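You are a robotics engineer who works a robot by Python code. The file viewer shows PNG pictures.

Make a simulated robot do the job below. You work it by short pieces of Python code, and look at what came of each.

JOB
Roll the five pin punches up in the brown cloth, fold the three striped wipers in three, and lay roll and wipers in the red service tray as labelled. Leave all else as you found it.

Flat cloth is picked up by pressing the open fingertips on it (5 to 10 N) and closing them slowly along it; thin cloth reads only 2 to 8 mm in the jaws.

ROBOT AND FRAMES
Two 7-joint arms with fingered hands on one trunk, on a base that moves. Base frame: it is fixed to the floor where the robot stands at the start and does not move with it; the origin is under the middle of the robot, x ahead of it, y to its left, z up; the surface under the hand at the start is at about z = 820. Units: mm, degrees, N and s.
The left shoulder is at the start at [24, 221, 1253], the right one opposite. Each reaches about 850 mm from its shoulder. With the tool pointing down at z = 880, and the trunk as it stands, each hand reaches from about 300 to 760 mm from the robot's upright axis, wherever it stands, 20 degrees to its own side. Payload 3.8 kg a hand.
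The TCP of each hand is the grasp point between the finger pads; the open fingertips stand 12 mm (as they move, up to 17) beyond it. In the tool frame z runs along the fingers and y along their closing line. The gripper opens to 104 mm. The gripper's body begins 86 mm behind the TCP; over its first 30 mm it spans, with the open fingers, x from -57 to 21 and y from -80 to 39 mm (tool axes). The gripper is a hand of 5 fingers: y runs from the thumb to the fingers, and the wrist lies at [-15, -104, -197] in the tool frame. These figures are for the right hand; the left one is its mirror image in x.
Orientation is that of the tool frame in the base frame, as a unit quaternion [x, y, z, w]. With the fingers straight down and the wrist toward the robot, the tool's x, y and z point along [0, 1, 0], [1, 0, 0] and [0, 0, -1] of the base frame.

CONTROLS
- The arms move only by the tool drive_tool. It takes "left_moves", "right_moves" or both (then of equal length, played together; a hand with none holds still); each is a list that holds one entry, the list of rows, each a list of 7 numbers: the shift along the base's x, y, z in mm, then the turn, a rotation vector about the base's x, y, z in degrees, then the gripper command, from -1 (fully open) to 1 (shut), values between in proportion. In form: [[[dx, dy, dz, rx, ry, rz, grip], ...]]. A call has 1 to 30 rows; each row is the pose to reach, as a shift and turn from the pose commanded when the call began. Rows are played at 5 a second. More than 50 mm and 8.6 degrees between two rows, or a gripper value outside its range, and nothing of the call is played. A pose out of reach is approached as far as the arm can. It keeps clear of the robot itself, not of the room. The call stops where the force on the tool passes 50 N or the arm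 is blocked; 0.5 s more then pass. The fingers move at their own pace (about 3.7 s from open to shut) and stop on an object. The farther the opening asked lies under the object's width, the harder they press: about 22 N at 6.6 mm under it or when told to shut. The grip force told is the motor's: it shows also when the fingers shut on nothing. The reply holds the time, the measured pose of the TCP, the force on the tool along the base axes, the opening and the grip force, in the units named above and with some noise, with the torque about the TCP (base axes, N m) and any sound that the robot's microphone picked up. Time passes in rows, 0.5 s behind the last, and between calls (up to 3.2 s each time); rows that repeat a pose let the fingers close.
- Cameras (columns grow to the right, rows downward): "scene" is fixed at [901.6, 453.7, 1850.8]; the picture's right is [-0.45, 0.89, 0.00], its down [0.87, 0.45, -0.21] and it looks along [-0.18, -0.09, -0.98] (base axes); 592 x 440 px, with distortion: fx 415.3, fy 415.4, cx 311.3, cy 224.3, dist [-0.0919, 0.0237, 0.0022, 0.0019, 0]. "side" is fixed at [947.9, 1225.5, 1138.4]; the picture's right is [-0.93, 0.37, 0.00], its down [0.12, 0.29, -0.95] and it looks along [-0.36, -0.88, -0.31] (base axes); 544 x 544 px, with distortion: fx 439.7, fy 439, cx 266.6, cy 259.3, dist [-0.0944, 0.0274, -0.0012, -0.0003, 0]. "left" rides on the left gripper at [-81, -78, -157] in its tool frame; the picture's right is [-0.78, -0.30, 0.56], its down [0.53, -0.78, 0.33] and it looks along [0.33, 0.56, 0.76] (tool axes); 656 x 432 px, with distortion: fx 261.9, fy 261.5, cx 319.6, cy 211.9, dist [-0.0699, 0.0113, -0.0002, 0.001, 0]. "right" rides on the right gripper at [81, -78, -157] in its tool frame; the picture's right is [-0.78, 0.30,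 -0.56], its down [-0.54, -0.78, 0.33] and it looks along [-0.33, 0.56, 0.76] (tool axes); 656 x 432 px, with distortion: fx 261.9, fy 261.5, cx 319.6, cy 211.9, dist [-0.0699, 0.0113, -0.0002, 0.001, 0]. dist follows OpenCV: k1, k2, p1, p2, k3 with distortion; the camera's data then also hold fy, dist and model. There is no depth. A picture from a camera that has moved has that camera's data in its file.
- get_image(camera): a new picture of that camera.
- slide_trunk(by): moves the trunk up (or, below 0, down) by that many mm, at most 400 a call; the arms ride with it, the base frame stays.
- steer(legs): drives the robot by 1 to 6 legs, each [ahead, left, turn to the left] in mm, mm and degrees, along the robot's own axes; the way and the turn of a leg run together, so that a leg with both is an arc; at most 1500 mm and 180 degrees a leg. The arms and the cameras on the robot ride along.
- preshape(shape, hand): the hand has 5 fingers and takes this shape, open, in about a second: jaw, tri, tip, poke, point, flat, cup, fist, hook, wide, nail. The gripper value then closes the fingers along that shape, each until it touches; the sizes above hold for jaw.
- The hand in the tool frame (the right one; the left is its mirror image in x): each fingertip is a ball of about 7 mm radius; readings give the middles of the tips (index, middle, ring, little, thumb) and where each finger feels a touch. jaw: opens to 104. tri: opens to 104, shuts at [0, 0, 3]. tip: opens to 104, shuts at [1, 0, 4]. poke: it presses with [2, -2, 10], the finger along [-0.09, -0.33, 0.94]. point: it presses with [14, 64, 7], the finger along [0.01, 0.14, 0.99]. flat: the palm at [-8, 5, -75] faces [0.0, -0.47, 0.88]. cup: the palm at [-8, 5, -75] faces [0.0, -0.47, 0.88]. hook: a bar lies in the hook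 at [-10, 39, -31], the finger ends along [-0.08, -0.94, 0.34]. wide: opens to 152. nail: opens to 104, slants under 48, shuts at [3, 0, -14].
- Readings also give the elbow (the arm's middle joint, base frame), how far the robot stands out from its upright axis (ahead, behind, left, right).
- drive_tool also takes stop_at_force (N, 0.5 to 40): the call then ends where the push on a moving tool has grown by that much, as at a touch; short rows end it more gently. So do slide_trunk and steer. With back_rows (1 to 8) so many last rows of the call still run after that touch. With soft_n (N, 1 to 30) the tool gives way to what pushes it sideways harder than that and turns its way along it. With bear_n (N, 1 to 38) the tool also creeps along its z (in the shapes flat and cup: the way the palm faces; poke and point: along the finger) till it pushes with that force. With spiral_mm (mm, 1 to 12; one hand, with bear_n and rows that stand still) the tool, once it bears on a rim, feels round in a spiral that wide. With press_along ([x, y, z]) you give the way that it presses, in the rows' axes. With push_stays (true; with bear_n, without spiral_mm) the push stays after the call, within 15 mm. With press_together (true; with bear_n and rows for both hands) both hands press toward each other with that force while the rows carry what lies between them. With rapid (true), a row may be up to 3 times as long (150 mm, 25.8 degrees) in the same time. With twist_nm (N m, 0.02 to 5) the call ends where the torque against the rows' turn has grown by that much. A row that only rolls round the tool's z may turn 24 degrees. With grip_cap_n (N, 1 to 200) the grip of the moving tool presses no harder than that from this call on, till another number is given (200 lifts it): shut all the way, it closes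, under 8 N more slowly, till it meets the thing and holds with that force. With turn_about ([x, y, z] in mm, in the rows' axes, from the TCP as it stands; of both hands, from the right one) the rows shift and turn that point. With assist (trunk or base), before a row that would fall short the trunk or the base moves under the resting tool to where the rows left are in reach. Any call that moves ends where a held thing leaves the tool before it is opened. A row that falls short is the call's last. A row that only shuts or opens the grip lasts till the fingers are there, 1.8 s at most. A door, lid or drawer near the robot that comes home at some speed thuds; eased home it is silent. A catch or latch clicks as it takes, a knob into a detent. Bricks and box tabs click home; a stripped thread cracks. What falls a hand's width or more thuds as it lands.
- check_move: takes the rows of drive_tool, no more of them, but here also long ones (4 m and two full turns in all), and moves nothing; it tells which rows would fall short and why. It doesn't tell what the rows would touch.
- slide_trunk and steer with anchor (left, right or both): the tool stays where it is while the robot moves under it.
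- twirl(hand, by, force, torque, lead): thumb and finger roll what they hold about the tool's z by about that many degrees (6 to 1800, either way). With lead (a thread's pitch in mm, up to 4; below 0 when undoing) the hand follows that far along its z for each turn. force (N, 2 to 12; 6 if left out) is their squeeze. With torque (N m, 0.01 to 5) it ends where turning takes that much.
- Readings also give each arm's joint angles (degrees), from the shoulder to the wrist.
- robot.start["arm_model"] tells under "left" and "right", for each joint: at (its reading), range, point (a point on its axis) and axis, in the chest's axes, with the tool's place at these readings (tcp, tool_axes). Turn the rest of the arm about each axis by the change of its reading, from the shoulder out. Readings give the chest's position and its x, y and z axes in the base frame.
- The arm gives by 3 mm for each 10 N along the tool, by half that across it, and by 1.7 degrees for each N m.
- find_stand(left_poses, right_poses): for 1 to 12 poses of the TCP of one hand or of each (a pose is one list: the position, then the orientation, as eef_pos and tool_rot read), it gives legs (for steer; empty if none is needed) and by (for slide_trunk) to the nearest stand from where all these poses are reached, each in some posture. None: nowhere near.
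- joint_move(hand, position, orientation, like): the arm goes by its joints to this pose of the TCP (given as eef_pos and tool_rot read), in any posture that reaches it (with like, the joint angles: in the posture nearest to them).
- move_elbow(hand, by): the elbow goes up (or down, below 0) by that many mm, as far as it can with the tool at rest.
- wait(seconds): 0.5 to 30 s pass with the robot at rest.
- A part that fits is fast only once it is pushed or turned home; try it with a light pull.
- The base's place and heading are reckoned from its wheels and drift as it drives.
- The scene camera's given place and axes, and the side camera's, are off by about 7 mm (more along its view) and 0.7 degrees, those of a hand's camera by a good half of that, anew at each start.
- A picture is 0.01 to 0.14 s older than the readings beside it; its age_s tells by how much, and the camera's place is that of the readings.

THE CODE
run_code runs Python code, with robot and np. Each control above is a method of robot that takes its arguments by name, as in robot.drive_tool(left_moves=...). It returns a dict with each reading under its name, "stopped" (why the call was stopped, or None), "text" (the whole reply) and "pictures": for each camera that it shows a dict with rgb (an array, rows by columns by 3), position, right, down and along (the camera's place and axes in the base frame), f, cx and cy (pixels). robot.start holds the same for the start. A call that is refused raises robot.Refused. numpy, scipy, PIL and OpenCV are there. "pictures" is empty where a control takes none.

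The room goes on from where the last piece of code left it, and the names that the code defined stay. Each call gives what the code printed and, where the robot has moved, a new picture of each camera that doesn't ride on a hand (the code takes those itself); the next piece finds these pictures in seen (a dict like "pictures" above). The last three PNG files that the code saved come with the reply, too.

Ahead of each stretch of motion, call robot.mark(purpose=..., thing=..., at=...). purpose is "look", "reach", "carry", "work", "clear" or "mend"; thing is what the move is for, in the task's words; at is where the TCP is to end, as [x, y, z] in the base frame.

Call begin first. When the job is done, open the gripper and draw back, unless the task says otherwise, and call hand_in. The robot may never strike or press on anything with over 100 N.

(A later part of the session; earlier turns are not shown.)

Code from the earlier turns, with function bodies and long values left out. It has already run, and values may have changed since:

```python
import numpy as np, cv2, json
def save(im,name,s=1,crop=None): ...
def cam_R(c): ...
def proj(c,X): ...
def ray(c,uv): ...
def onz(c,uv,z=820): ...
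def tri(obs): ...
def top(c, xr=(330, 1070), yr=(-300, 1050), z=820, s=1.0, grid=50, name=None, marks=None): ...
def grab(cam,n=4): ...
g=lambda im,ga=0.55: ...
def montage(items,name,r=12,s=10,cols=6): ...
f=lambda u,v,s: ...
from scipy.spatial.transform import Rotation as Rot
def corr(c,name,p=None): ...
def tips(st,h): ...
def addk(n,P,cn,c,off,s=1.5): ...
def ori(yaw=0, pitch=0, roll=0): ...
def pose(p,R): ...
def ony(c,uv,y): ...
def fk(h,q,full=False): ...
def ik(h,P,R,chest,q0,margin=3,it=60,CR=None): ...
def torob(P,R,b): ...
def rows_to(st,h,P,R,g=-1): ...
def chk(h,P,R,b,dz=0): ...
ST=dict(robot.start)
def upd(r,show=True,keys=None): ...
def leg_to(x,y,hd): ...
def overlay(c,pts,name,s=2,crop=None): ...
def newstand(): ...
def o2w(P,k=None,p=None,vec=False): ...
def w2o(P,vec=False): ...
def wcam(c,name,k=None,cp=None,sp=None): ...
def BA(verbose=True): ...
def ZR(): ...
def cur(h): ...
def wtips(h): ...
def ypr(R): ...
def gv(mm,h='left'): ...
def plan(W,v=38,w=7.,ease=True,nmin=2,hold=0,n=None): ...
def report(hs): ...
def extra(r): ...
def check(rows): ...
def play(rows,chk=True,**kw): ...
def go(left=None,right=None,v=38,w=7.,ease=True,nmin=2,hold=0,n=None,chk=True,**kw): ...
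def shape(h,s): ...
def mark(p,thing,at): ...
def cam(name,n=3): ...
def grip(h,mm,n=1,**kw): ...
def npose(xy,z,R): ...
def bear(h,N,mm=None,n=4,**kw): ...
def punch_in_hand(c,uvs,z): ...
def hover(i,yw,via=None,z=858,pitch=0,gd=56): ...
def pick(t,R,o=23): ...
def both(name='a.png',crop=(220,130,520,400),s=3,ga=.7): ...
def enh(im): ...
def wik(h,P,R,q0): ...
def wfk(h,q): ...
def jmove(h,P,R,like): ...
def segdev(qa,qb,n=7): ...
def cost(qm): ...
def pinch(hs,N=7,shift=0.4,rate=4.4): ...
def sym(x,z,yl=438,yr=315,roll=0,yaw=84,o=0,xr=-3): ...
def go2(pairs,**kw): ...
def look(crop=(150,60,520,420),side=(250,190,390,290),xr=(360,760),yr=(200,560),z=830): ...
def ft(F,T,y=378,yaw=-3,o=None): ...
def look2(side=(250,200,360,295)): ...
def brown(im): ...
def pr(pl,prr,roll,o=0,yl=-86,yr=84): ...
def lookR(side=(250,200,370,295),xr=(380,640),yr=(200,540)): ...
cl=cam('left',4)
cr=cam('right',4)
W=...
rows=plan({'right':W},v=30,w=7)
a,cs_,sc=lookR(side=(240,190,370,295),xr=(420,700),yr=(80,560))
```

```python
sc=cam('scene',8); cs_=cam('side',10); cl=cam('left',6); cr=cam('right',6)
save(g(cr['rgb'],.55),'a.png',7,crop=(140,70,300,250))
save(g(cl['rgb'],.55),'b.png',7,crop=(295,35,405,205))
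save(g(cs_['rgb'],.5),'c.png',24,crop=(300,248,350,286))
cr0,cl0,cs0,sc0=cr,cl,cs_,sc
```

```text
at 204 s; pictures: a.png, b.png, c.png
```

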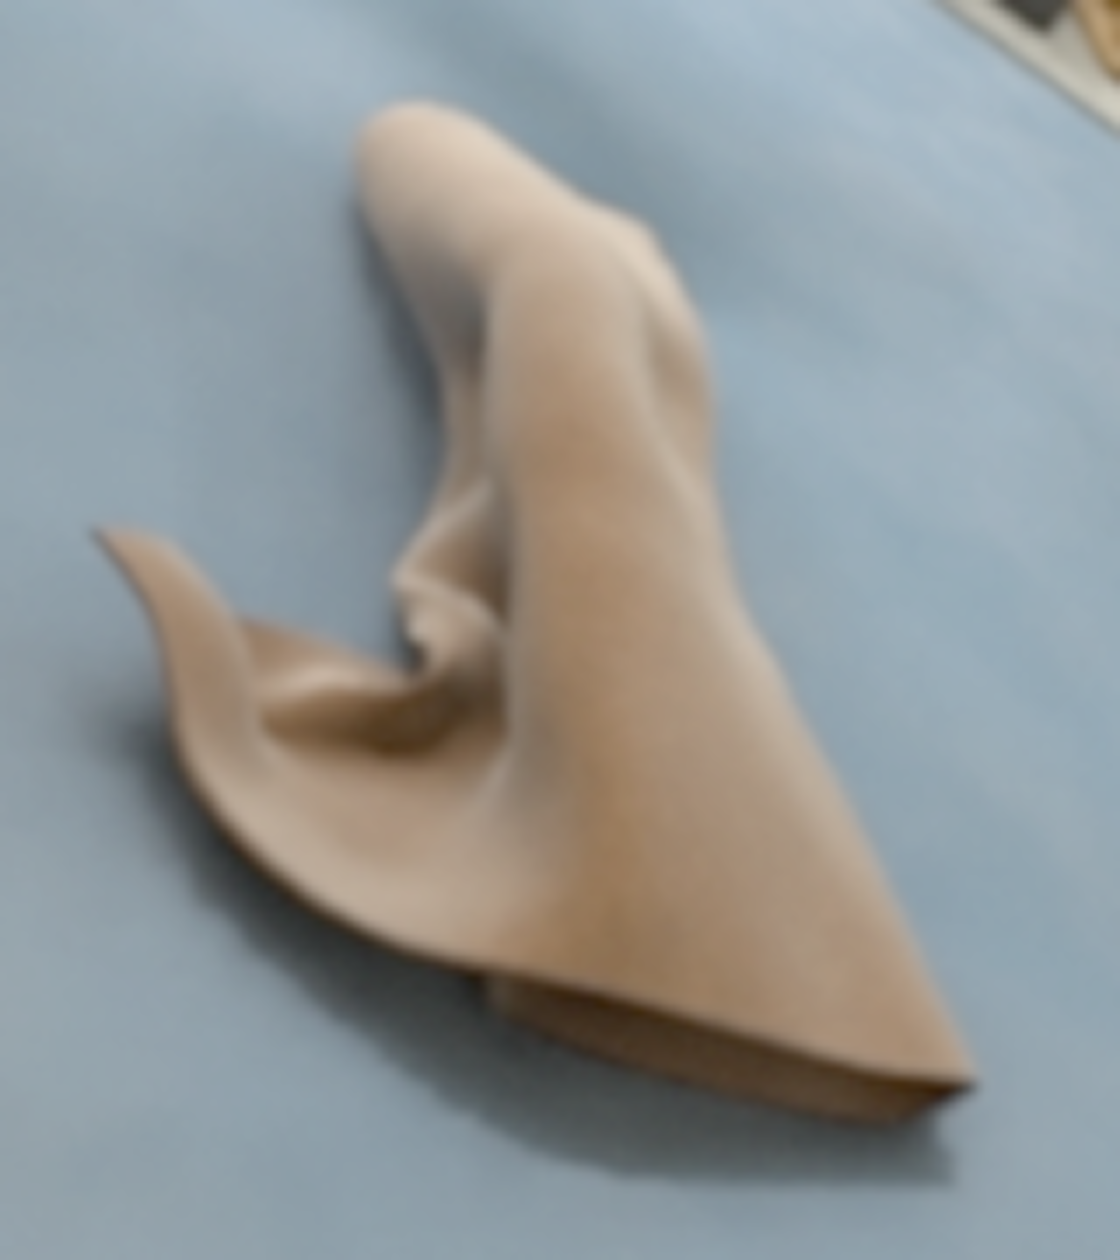

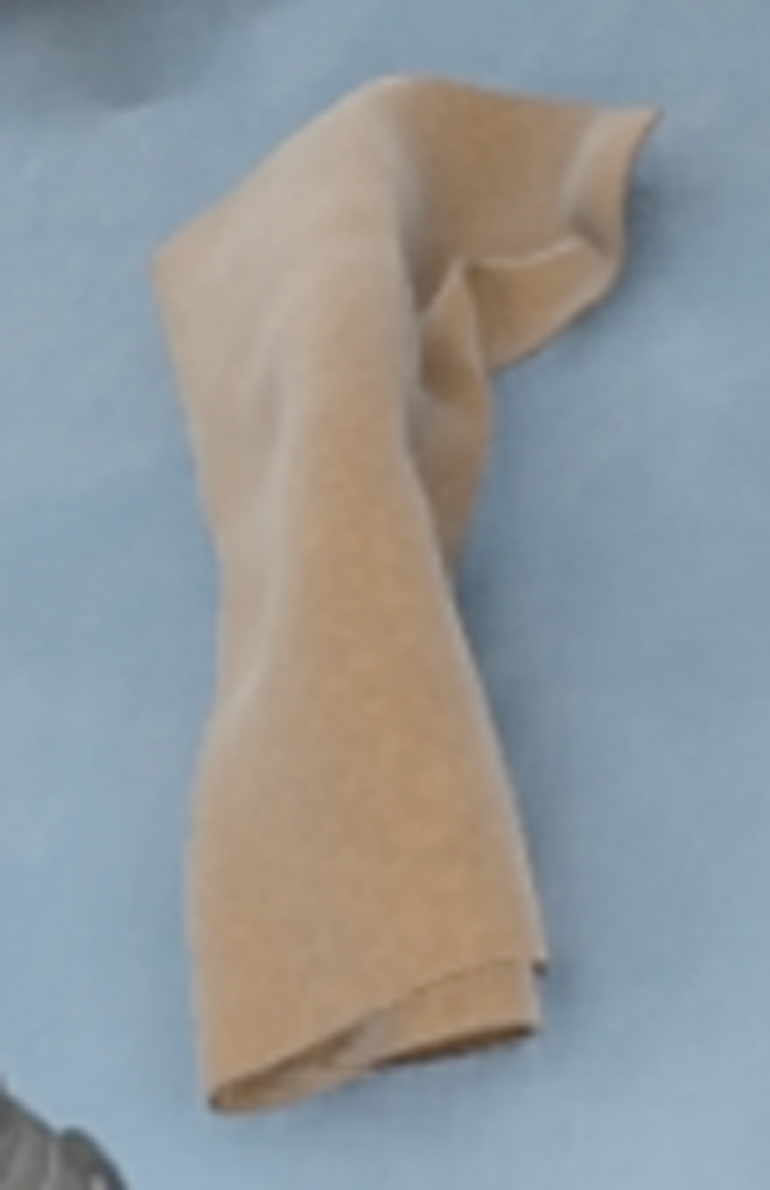

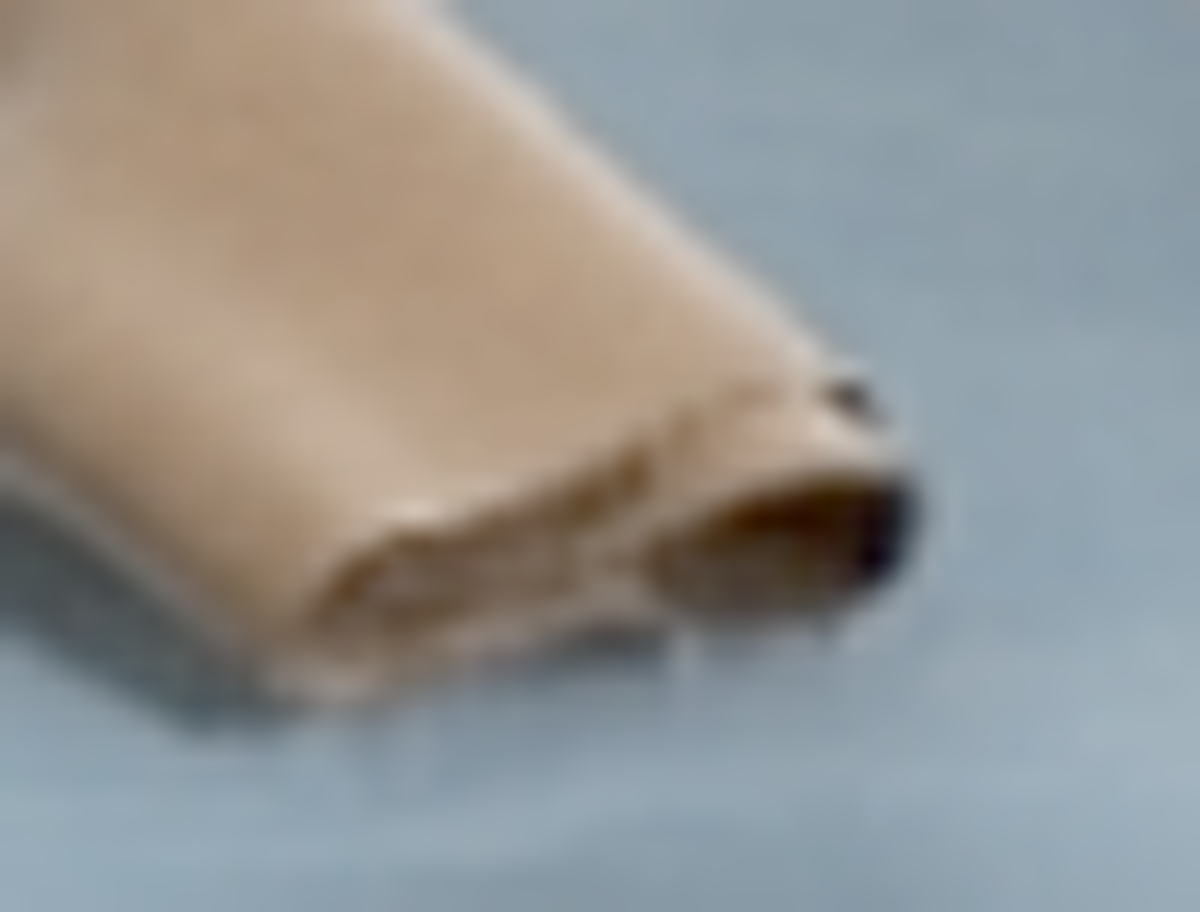

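```python
R_=lambda u,v:(140+u/7-.43,70+v/7-.43)
L_=lambda u,v:(295+u/7-.43,35+v/7-.43)
print('far corner',tri([(cr,R_(975,1082)),(cl,L_(155,262)),(cs_,(240+88/9.23-.45,190+505/9.23-.45))]))
print('tail corner',tri([(cr,R_(95,530)),(cl,L_(660,110))]))
print('pleat',tri([(cr,R_(392,580)),(cl,L_(462,258))]))
print('left inner near',tri([(cs_,(300+915/24-.48,248+510/24-.48)),(cl,L_(538,1028))]))
print('left far',tri([(cs_,(300+285/24-.48,248+650/24-.48)),(cl,L_(212,1105))]))
# top lip: intersect right cam rays with vertical plane through scene top-view edge
def on_line(c,uv,A,B):
    A=np.array(A,float);B=np.array(B,float); n=np.array([-(B-A)[1],(B-A)[0],0]); d=ray(c,uv); d=d[1] if isinstance(d,tuple) else d
    o=np.array(c['position']); t=(np.r_[A[:2],0]-o)@n/(d@n); return o+t*d
for z in (825,835,845):
    print(z,'top lip',[np.round(onz(cr,R_(*p),z),0)[:2].tolist() for p in[(500,978),(650,1012),(800,1055),(975,1082)]],'low lip',[np.round(onz(cr,R_(*p),z),0)[:2].tolist() for p in[(490,1005),(600,1060),(750,1100),(900,1122)]])
print('shadow',[np.round(onz(cr,R_(*p),816.3),0)[:2].tolist() for p in[(500,1130),(650,1175),(800,1182),(950,1180)]])
top(sc,xr=(450,640),yr=(80,340),z=835,s=4.5,grid=10,name='a.png')
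top(cr,xr=(450,640),yr=(80,340),z=835,s=4.5,grid=10,name='b.png')
top(cr,xr=(450,640),yr=(80,340),z=822.5,s=4.5,grid=10,name='c.png')
```

```text
far corner (array([608. , 278.2, 831.8]), [array([0.5, 0.8]), array([0.3, 1. ]), array([ 0.3, -0.7])])
tail corner (array([474. , 312.5, 842.2]), [array([0.1, 0. ]), array([ 0., -0.])])
pleat (array([512.9, 331.7, 841.3]), [array([3. , 0.1]), array([ 2. , -0.2])])
left inner near (array([495.8, 501.9, 826.4]), [array([0.5, 0.4]), array([-0.8, -0.8])])
left far (array([560.9, 508.7, 826.2]), [array([0., 0.]), array([-0., -0.])])
825 top lip [[535.0, 277.0], [557.0, 279.0], [581.0, 280.0], [613.0, 287.0]] low lip [[534.0, 271.0], [550.0, 267.0], [572.0, 268.0], [597.0, 273.0]]
835 top lip [[531.0, 266.0], [552.0, 268.0], [574.0, 269.0], [605.0, 276.0]] low lip [[530.0, 261.0], [545.0, 257.0], [566.0, 258.0], [590.0, 263.0]]
845 top lip [[527.0, 255.0], [547.0, 258.0], [568.0, 259.0], [596.0, 264.0]] low lip [[526.0, 251.0], [540.0, 247.0], [560.0, 248.0], [582.0, 252.0]]
shadow [[540.0, 258.0], [561.0, 258.0], [585.0, 264.0], [612.0, 273.0]]
at 204 s; pictures: a.png, b.png, c.png
```

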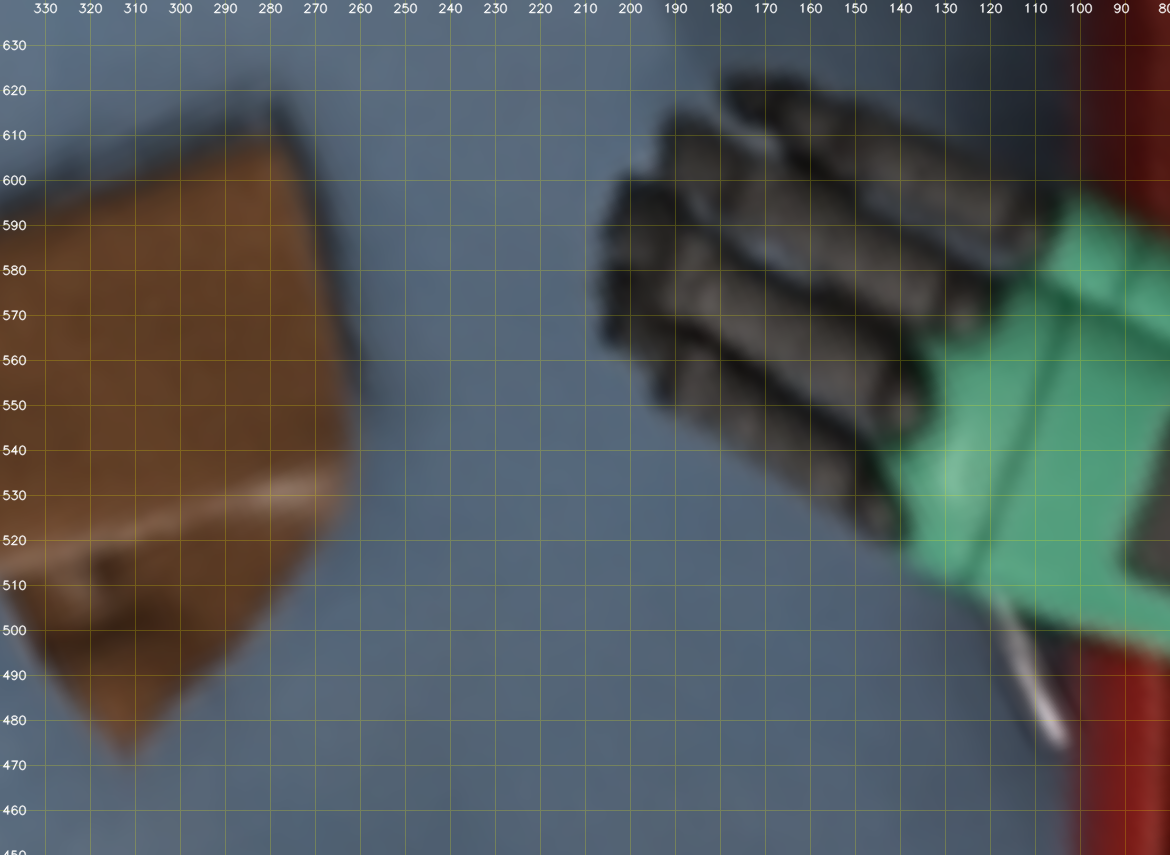

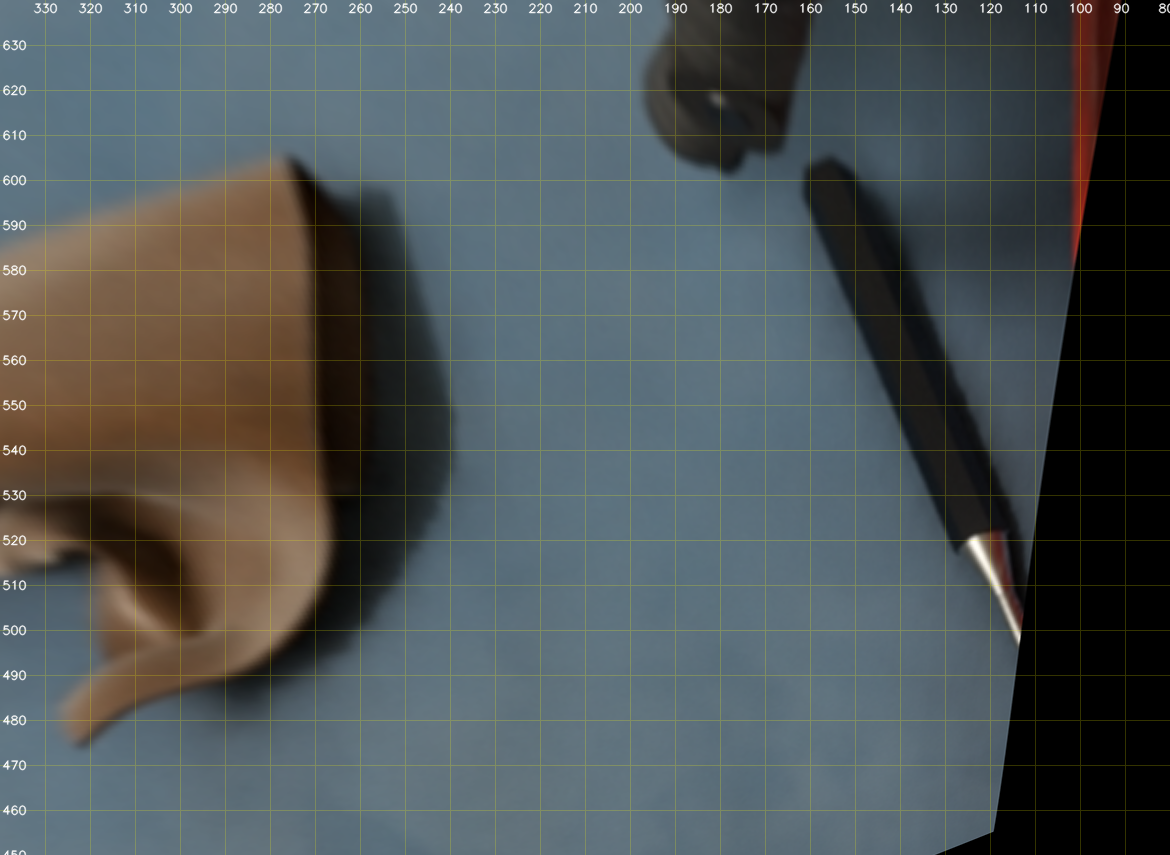

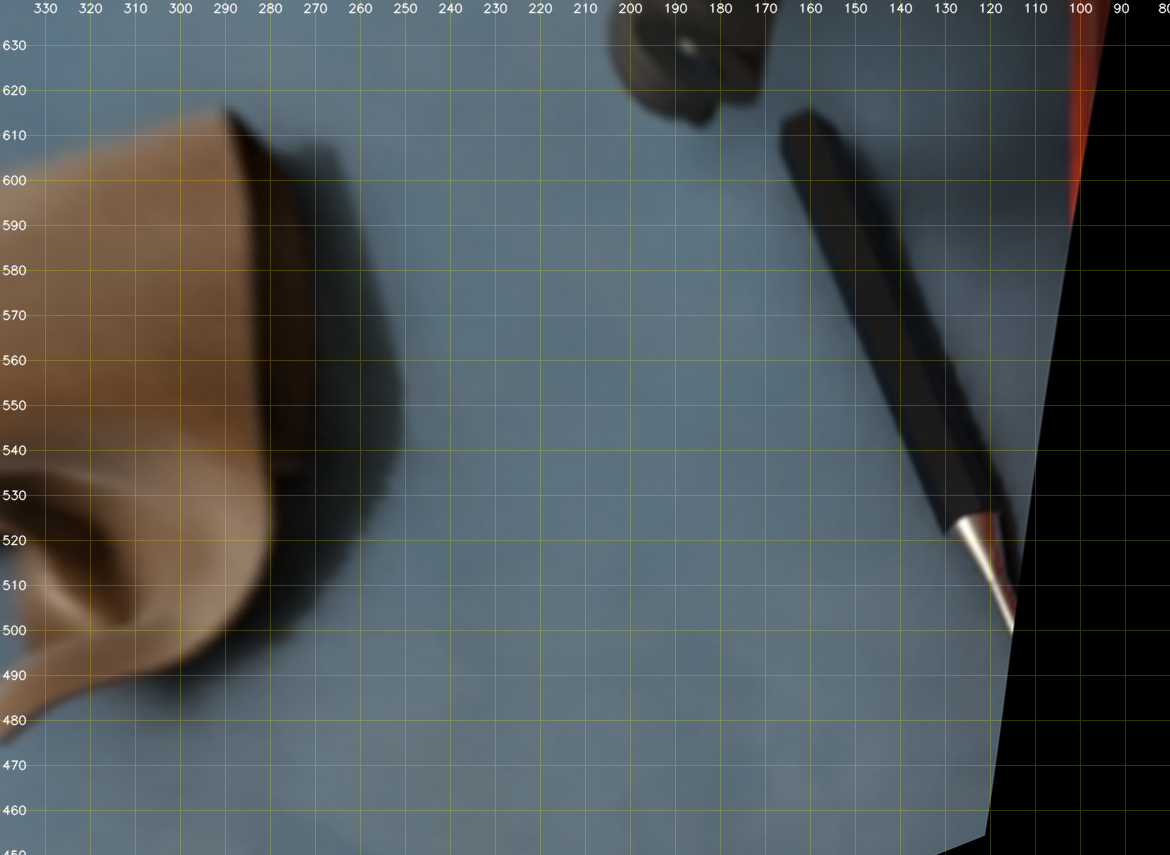

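```python
NOr=np.array([3.4,-1.3,-14.6])
def npr(p,R): return np.array(p,float)-R.apply(NOr)
HB=np.array([613,161.]); DP=np.array([-89,-36.5]); DP/=np.linalg.norm(DP)
Rg=ori(112.3,-2); gp=HB+48*DP+np.array([-.38,.925])*2.5
mark('mend','the pin punch that slid out',npr([*gp,829],Rg))
shape('right','nail')
go(right=[(npr([580,172,895],ori(92,12)),ori(92,12),23),(npr([*(gp+[-2,5]),880],Rg),Rg,23),(npr([*gp,852],Rg),Rg,23)],v=20,w=6,hold=2)
print(ST['right_fingertips']); print(wtips('right'))
cr=cam('right',3); cl=cam('left',3); cs_=cam('side',6)
save(g(cr['rgb'],.6),'a.png',2.4)
top(cr,xr=(450,640),yr=(80,340),z=822.5,s=4.5,grid=10,name='b.png',marks=[HB,gp,HB+150*DP])
save(g(cs_['rgb'],.55),'c.png',10,crop=(200,160,320,270))
```

```text
right nail [[-0.1, 57.2, 2.9], [-9.2, -2.9, -42.7], [-24.9, -8.1, -53.0], [-36.8, -9.1, -57.0], [0.3, -58.9, 1.3]]
  > left_mean force: [0.12, -0.41, 0.03]
  > right_mean force: [0.27, 0.76, 0.43]
  > right_touch: [-, -, -, -, [1.7, -51.5, -34.6]]
  > right joints allow a turn about the tool's z of: [230.0, -100.0]
right W [570.1 147.1 836.8] ypr [112.8  -2.1   0.2] F [0.0, 1.1, 0.2] open 23.4 gf 0.1 q [58, 51, -74, 77, 108, -75, -97] elb [ 333.  -52. 1139.]
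[[2.7, 18.4, -13.9], [-8.8, -4.3, -46.4], [-25.6, -7.2, -54.4], [-36.3, -7.8, -60.5], [2.1, -19.3, -15.0]]
[[560.4 163.5 850. ]
 [579.4 148.2 883.3]
 [595.9 152.3 891.3]
 [606.  156.1 897.4]
 [575.5 129.  852.5]]
at 208 s; pictures: scene, side, a.png, b.png, c.png
```

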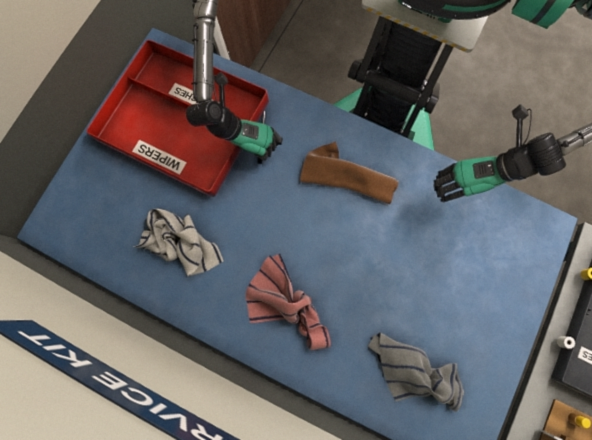

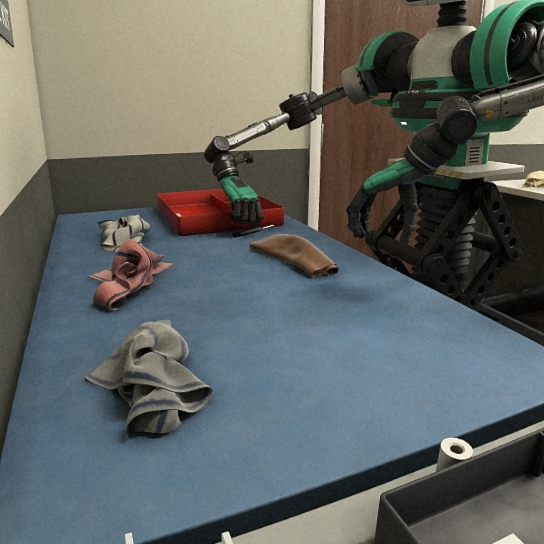

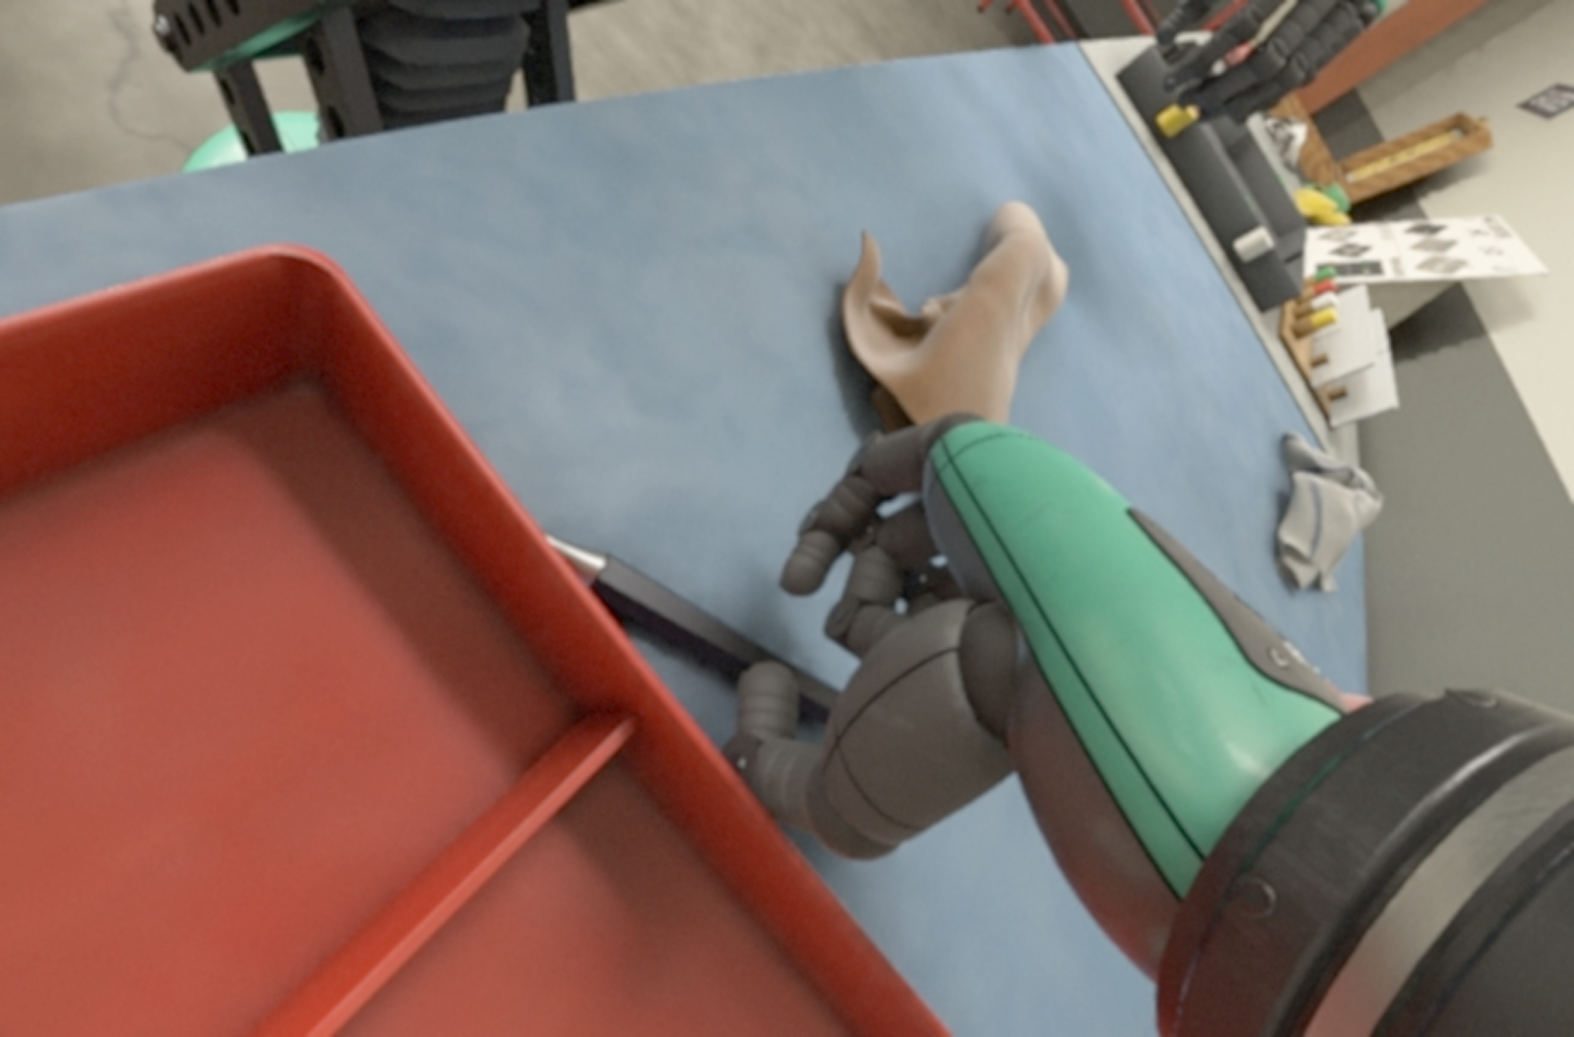

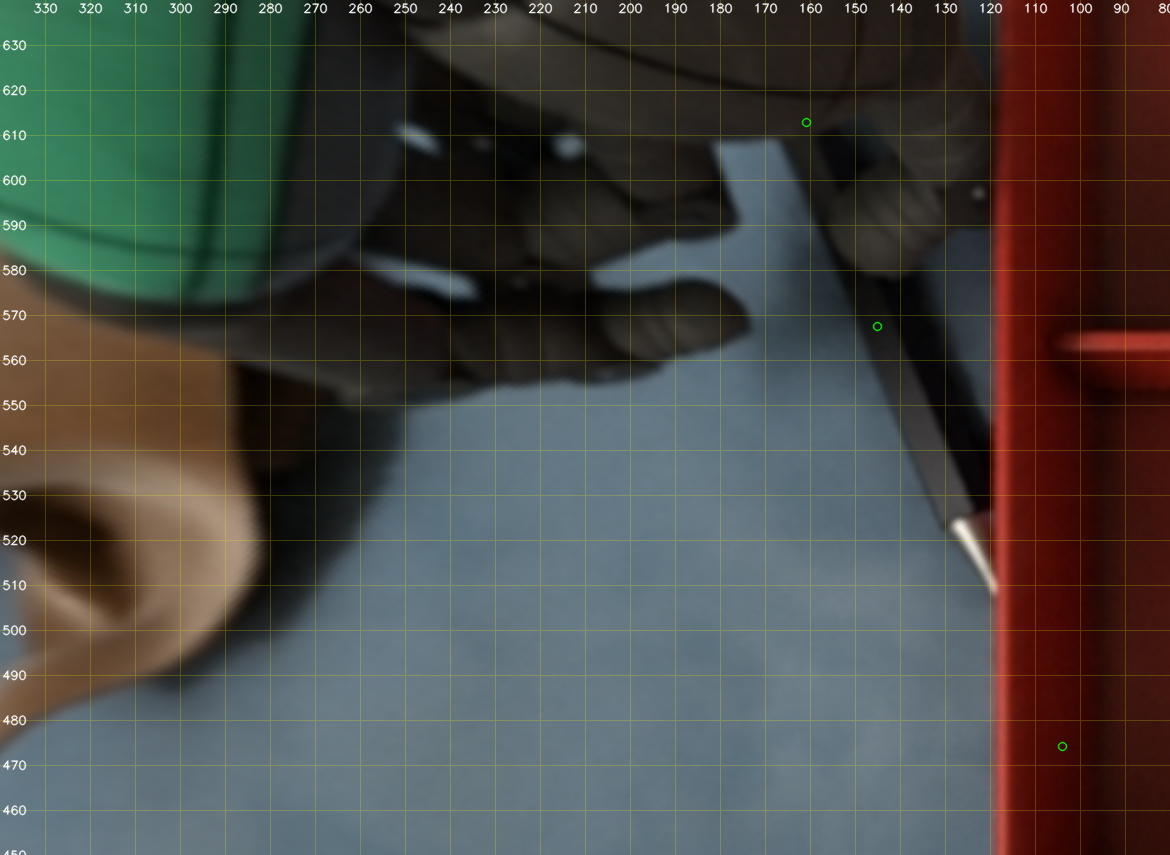

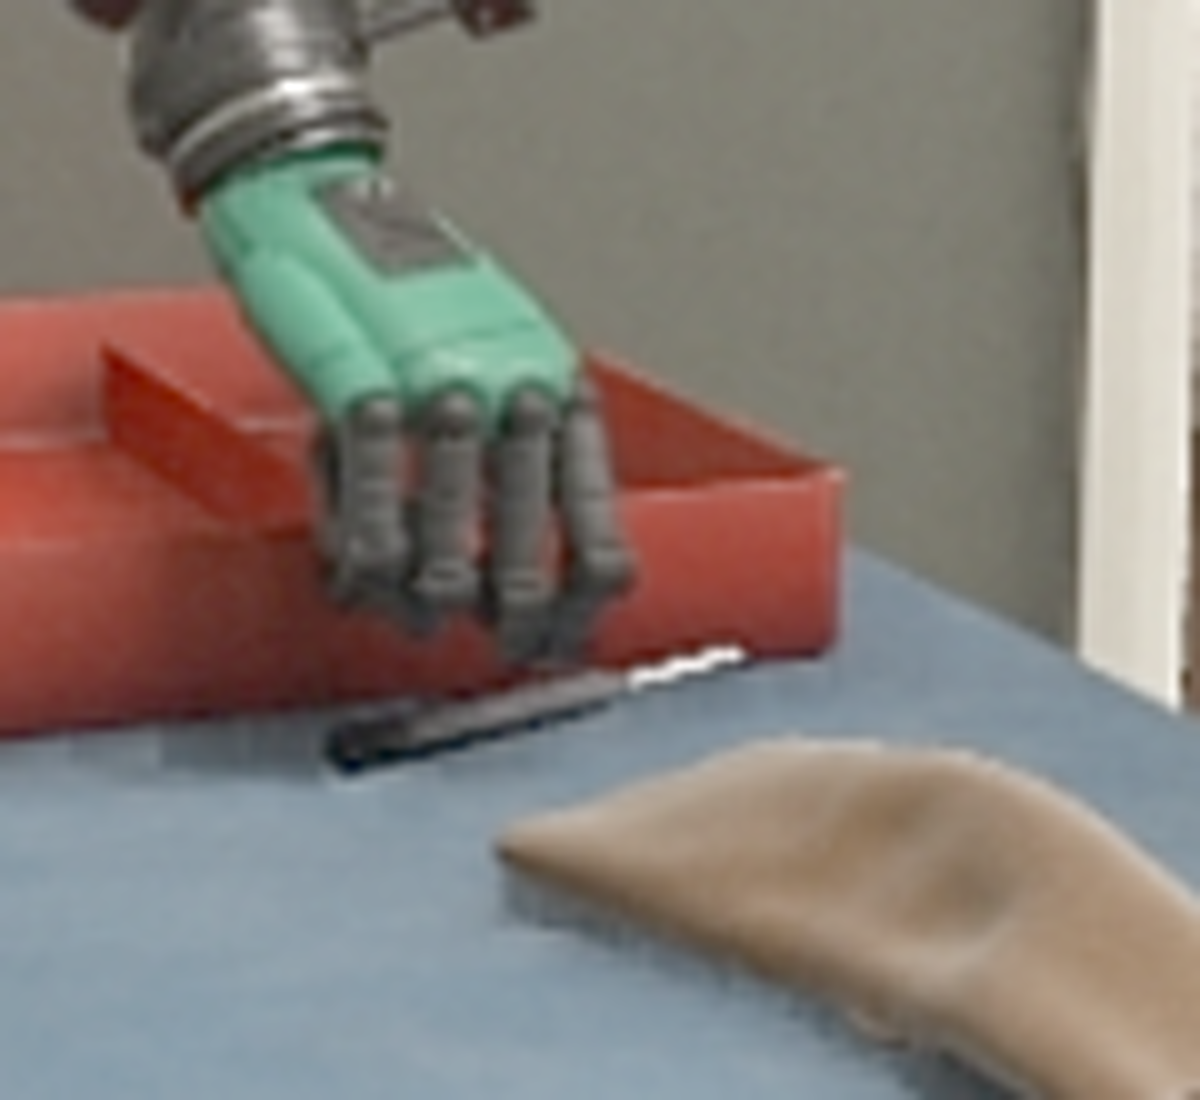

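```python
Rg=ori(112.3,-3); gp=HB+43*DP+np.array([-.38,.925])*3.8
go(right=[(npr([*gp,848],Rg),Rg,20),(npr([*gp,830],Rg),Rg,20)],v=8,stop_at_force=4)
bear('right',3,n=4)
print(wtips('right')[[0,4]])
bear('right',3,0,n=3,grip_cap_n=5)
print(ST['right_fingertips'],wtips('right')[[0,4]])
cr=cam('right',3); save(g(cr['rgb'],.6),'a.png',5,crop=(200,170,440,370))
```

```text
> right joints allow a turn about the tool's z of: [60.0, -100.0]
right W [575.1 149.8 815. ] ypr [112.   -2.7   0.2] F [0.1, 0.3, 0.3] open 20.5 gf 0.1 q [56, 48, -75, 74, 106, -73, -98] elb [ 338.  -42. 1130.]
  > left_mean force: [0.11, -0.44, 0.06]
  > right_mean force: [0.15, 0.33, 0.36]
  > right_touch: [[5.7, 21.7, -7.1], -, -, -, [2.6, -55.0, -52.9]]
  > right joints allow a turn about the tool's z of: [60.0, -100.0]
right W [574.8 150.  811.2] ypr [112.   -2.7   0.2] F [0.3, 0.8, 0.8] open 20.5 gf 0.0 q [56, 48, -75, 73, 106, -73, -98] elb [ 338.  -41. 1128.]
[[565.3 165.7 824.4]
 [578.4 132.3 826.5]]
  > left_mean force: [0.13, -0.43, 0.05]
  > right_mean force: [-0.47, 0.7, 3.69]
  > right_touch: [[4.0, 6.9, -10.9], -, -, -, [3.4, -8.3, -13.9]]
  > right joints allow a turn about the tool's z of: [60.0, -100.0]
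right W [575.  150.2 811. ] ypr [112.   -2.7   0.2] F [-0.3, 0.1, 3.6] open 8.3 gf 5.3 q [56, 48, -75, 73, 106, -73, -98] elb [ 338.  -41. 1128.]
[[2.5, 9.6, -14.4], [-8.3, -2.7, -56.6], [-24.8, -6.0, -63.3], [-36.6, -5.8, -69.1], [3.1, -13.8, -15.4]] [[568.8 158.8 824.9]
 [577.  137.  827. ]]
at 212 s; pictures: scene, side, a.png
```

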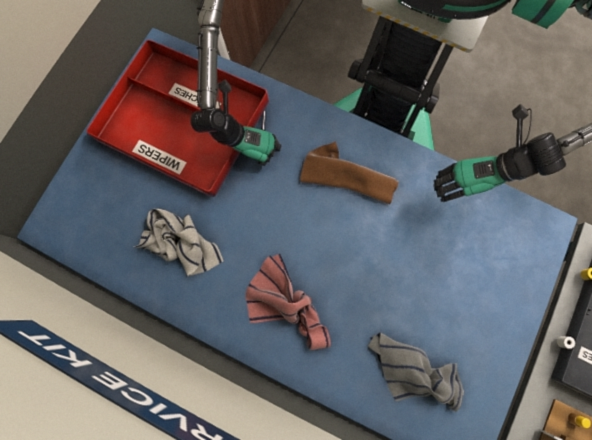

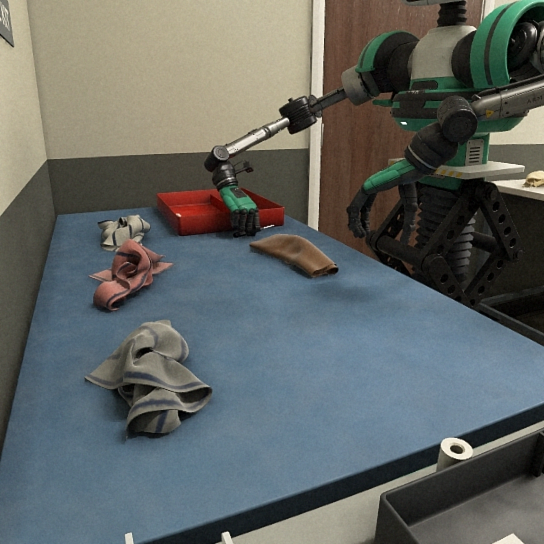

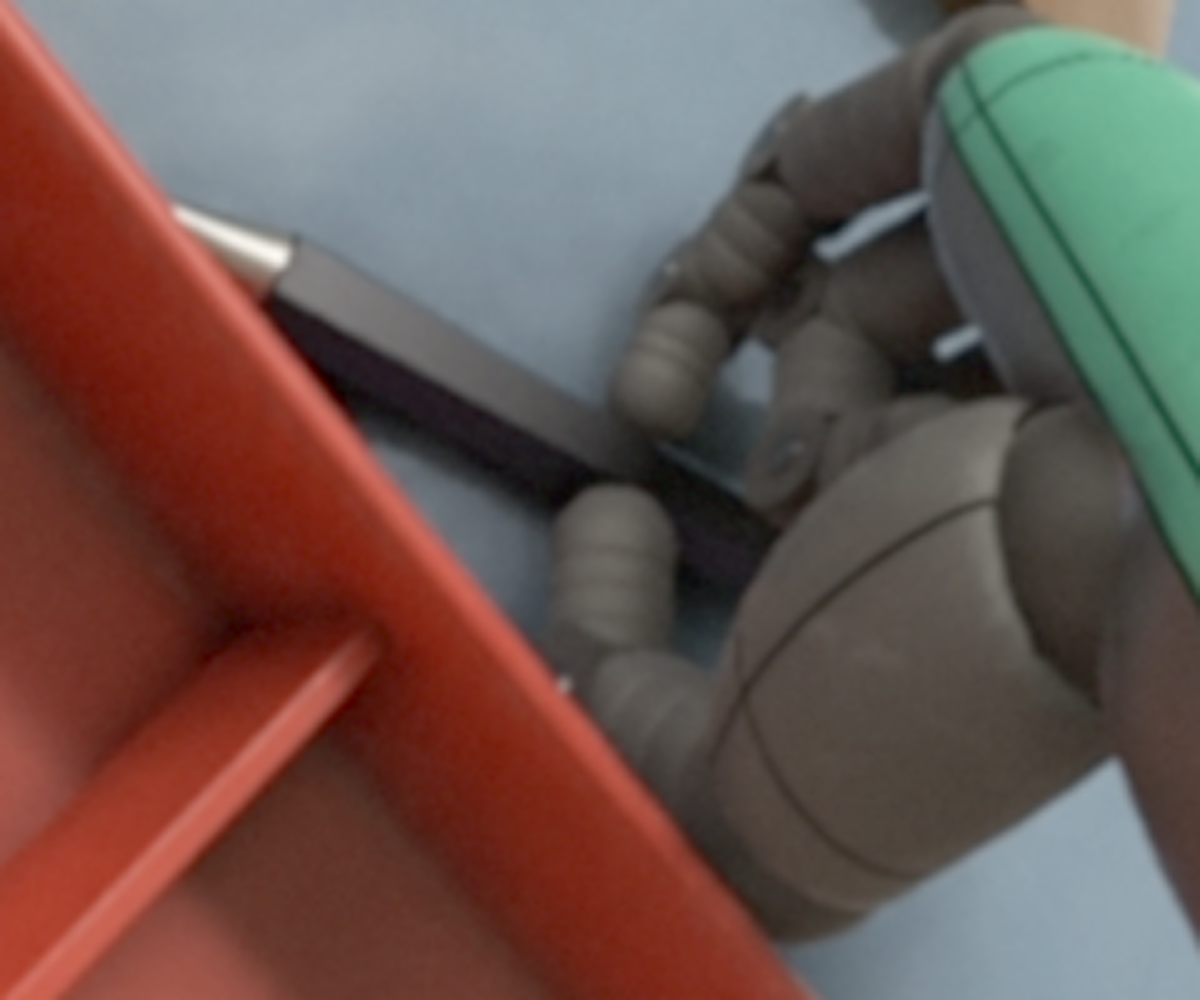

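```python
P,R=cur('right'); Rg0=R
gw=np.array([573,148,822.3]); GOFF=R.inv().apply(gw-P); DOFF=R.inv().apply([*DP,0])
def ppose(tip,ang,tilt=0,L=107):
    # pose so that the pin tip is at tip, pointing along ang (deg), tilted up by tilt
    d0=np.degrees(np.arctan2(DP[1],DP[0]))%360
    Rz=Rot.from_euler('z',ang-d0,degrees=True); d=Rz.apply([*DP,0]); ax=np.cross(d,[0,0,1])
    Rr=Rot.from_rotvec(np.radians(tilt)*ax)*Rz*Rg0
    return np.array(tip,float)-Rr.apply(GOFF+L*DOFF),Rr
def tipw():
    P,R=cur('right'); return P+R.apply(GOFF+107*DOFF), P+R.apply(GOFF-43*DOFF)
Pe,Re=ppose([562,248,833],118)
mark('mend','the pin punch that slid out',Pe)
W=[(P+[0,1,9],R,0),(*ppose([481,140,835],190),0),(*ppose([512,208,835],152),0),(Pe,Re,0)]
go(right=W,v=10,w=6,grip_cap_n=8,hold=1)
print(tipw())
cr=cam('right',4); cs_=cam('side',8); sc=cam('scene',4); cl=cam('left',4)
t,b=tipw()
overlay(dict(cr,rgb=g(cr['rgb'],.6)),{'t':t,'g':b+(t-b)*43/150},'a.png',s=5,crop=(120,110,400,370))
overlay(dict(cs_,rgb=g(cs_['rgb'],.55)),{'t':t,'b':b},'c.png',s=14,crop=(215,215,300,270))
top(sc,xr=(450,660),yr=(80,340),z=833,s=4.5,grid=10,name='b.png',marks=[t])
```

```text
> right_touch: [[0.8, 3.4, -9.8], -, -, -, [2.6, -6.6, -10.2]]
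  > right joints allow a turn about the tool's z of: [170.0, -160.0]
right W [615.2 151.  821.5] ypr [27.8 -2.9  0.2] F [0.2, 0.3, -0.8] open 6.5 gf 8.2 q [50, 60, -75, 99, 55, -38, 18] elb [ 289.  -84. 1142.]
(array([562.5, 247.2, 832.9]), array([633. , 114.8, 832.8]))
at 216 s; pictures: scene, side, a.png, c.png, b.png
```

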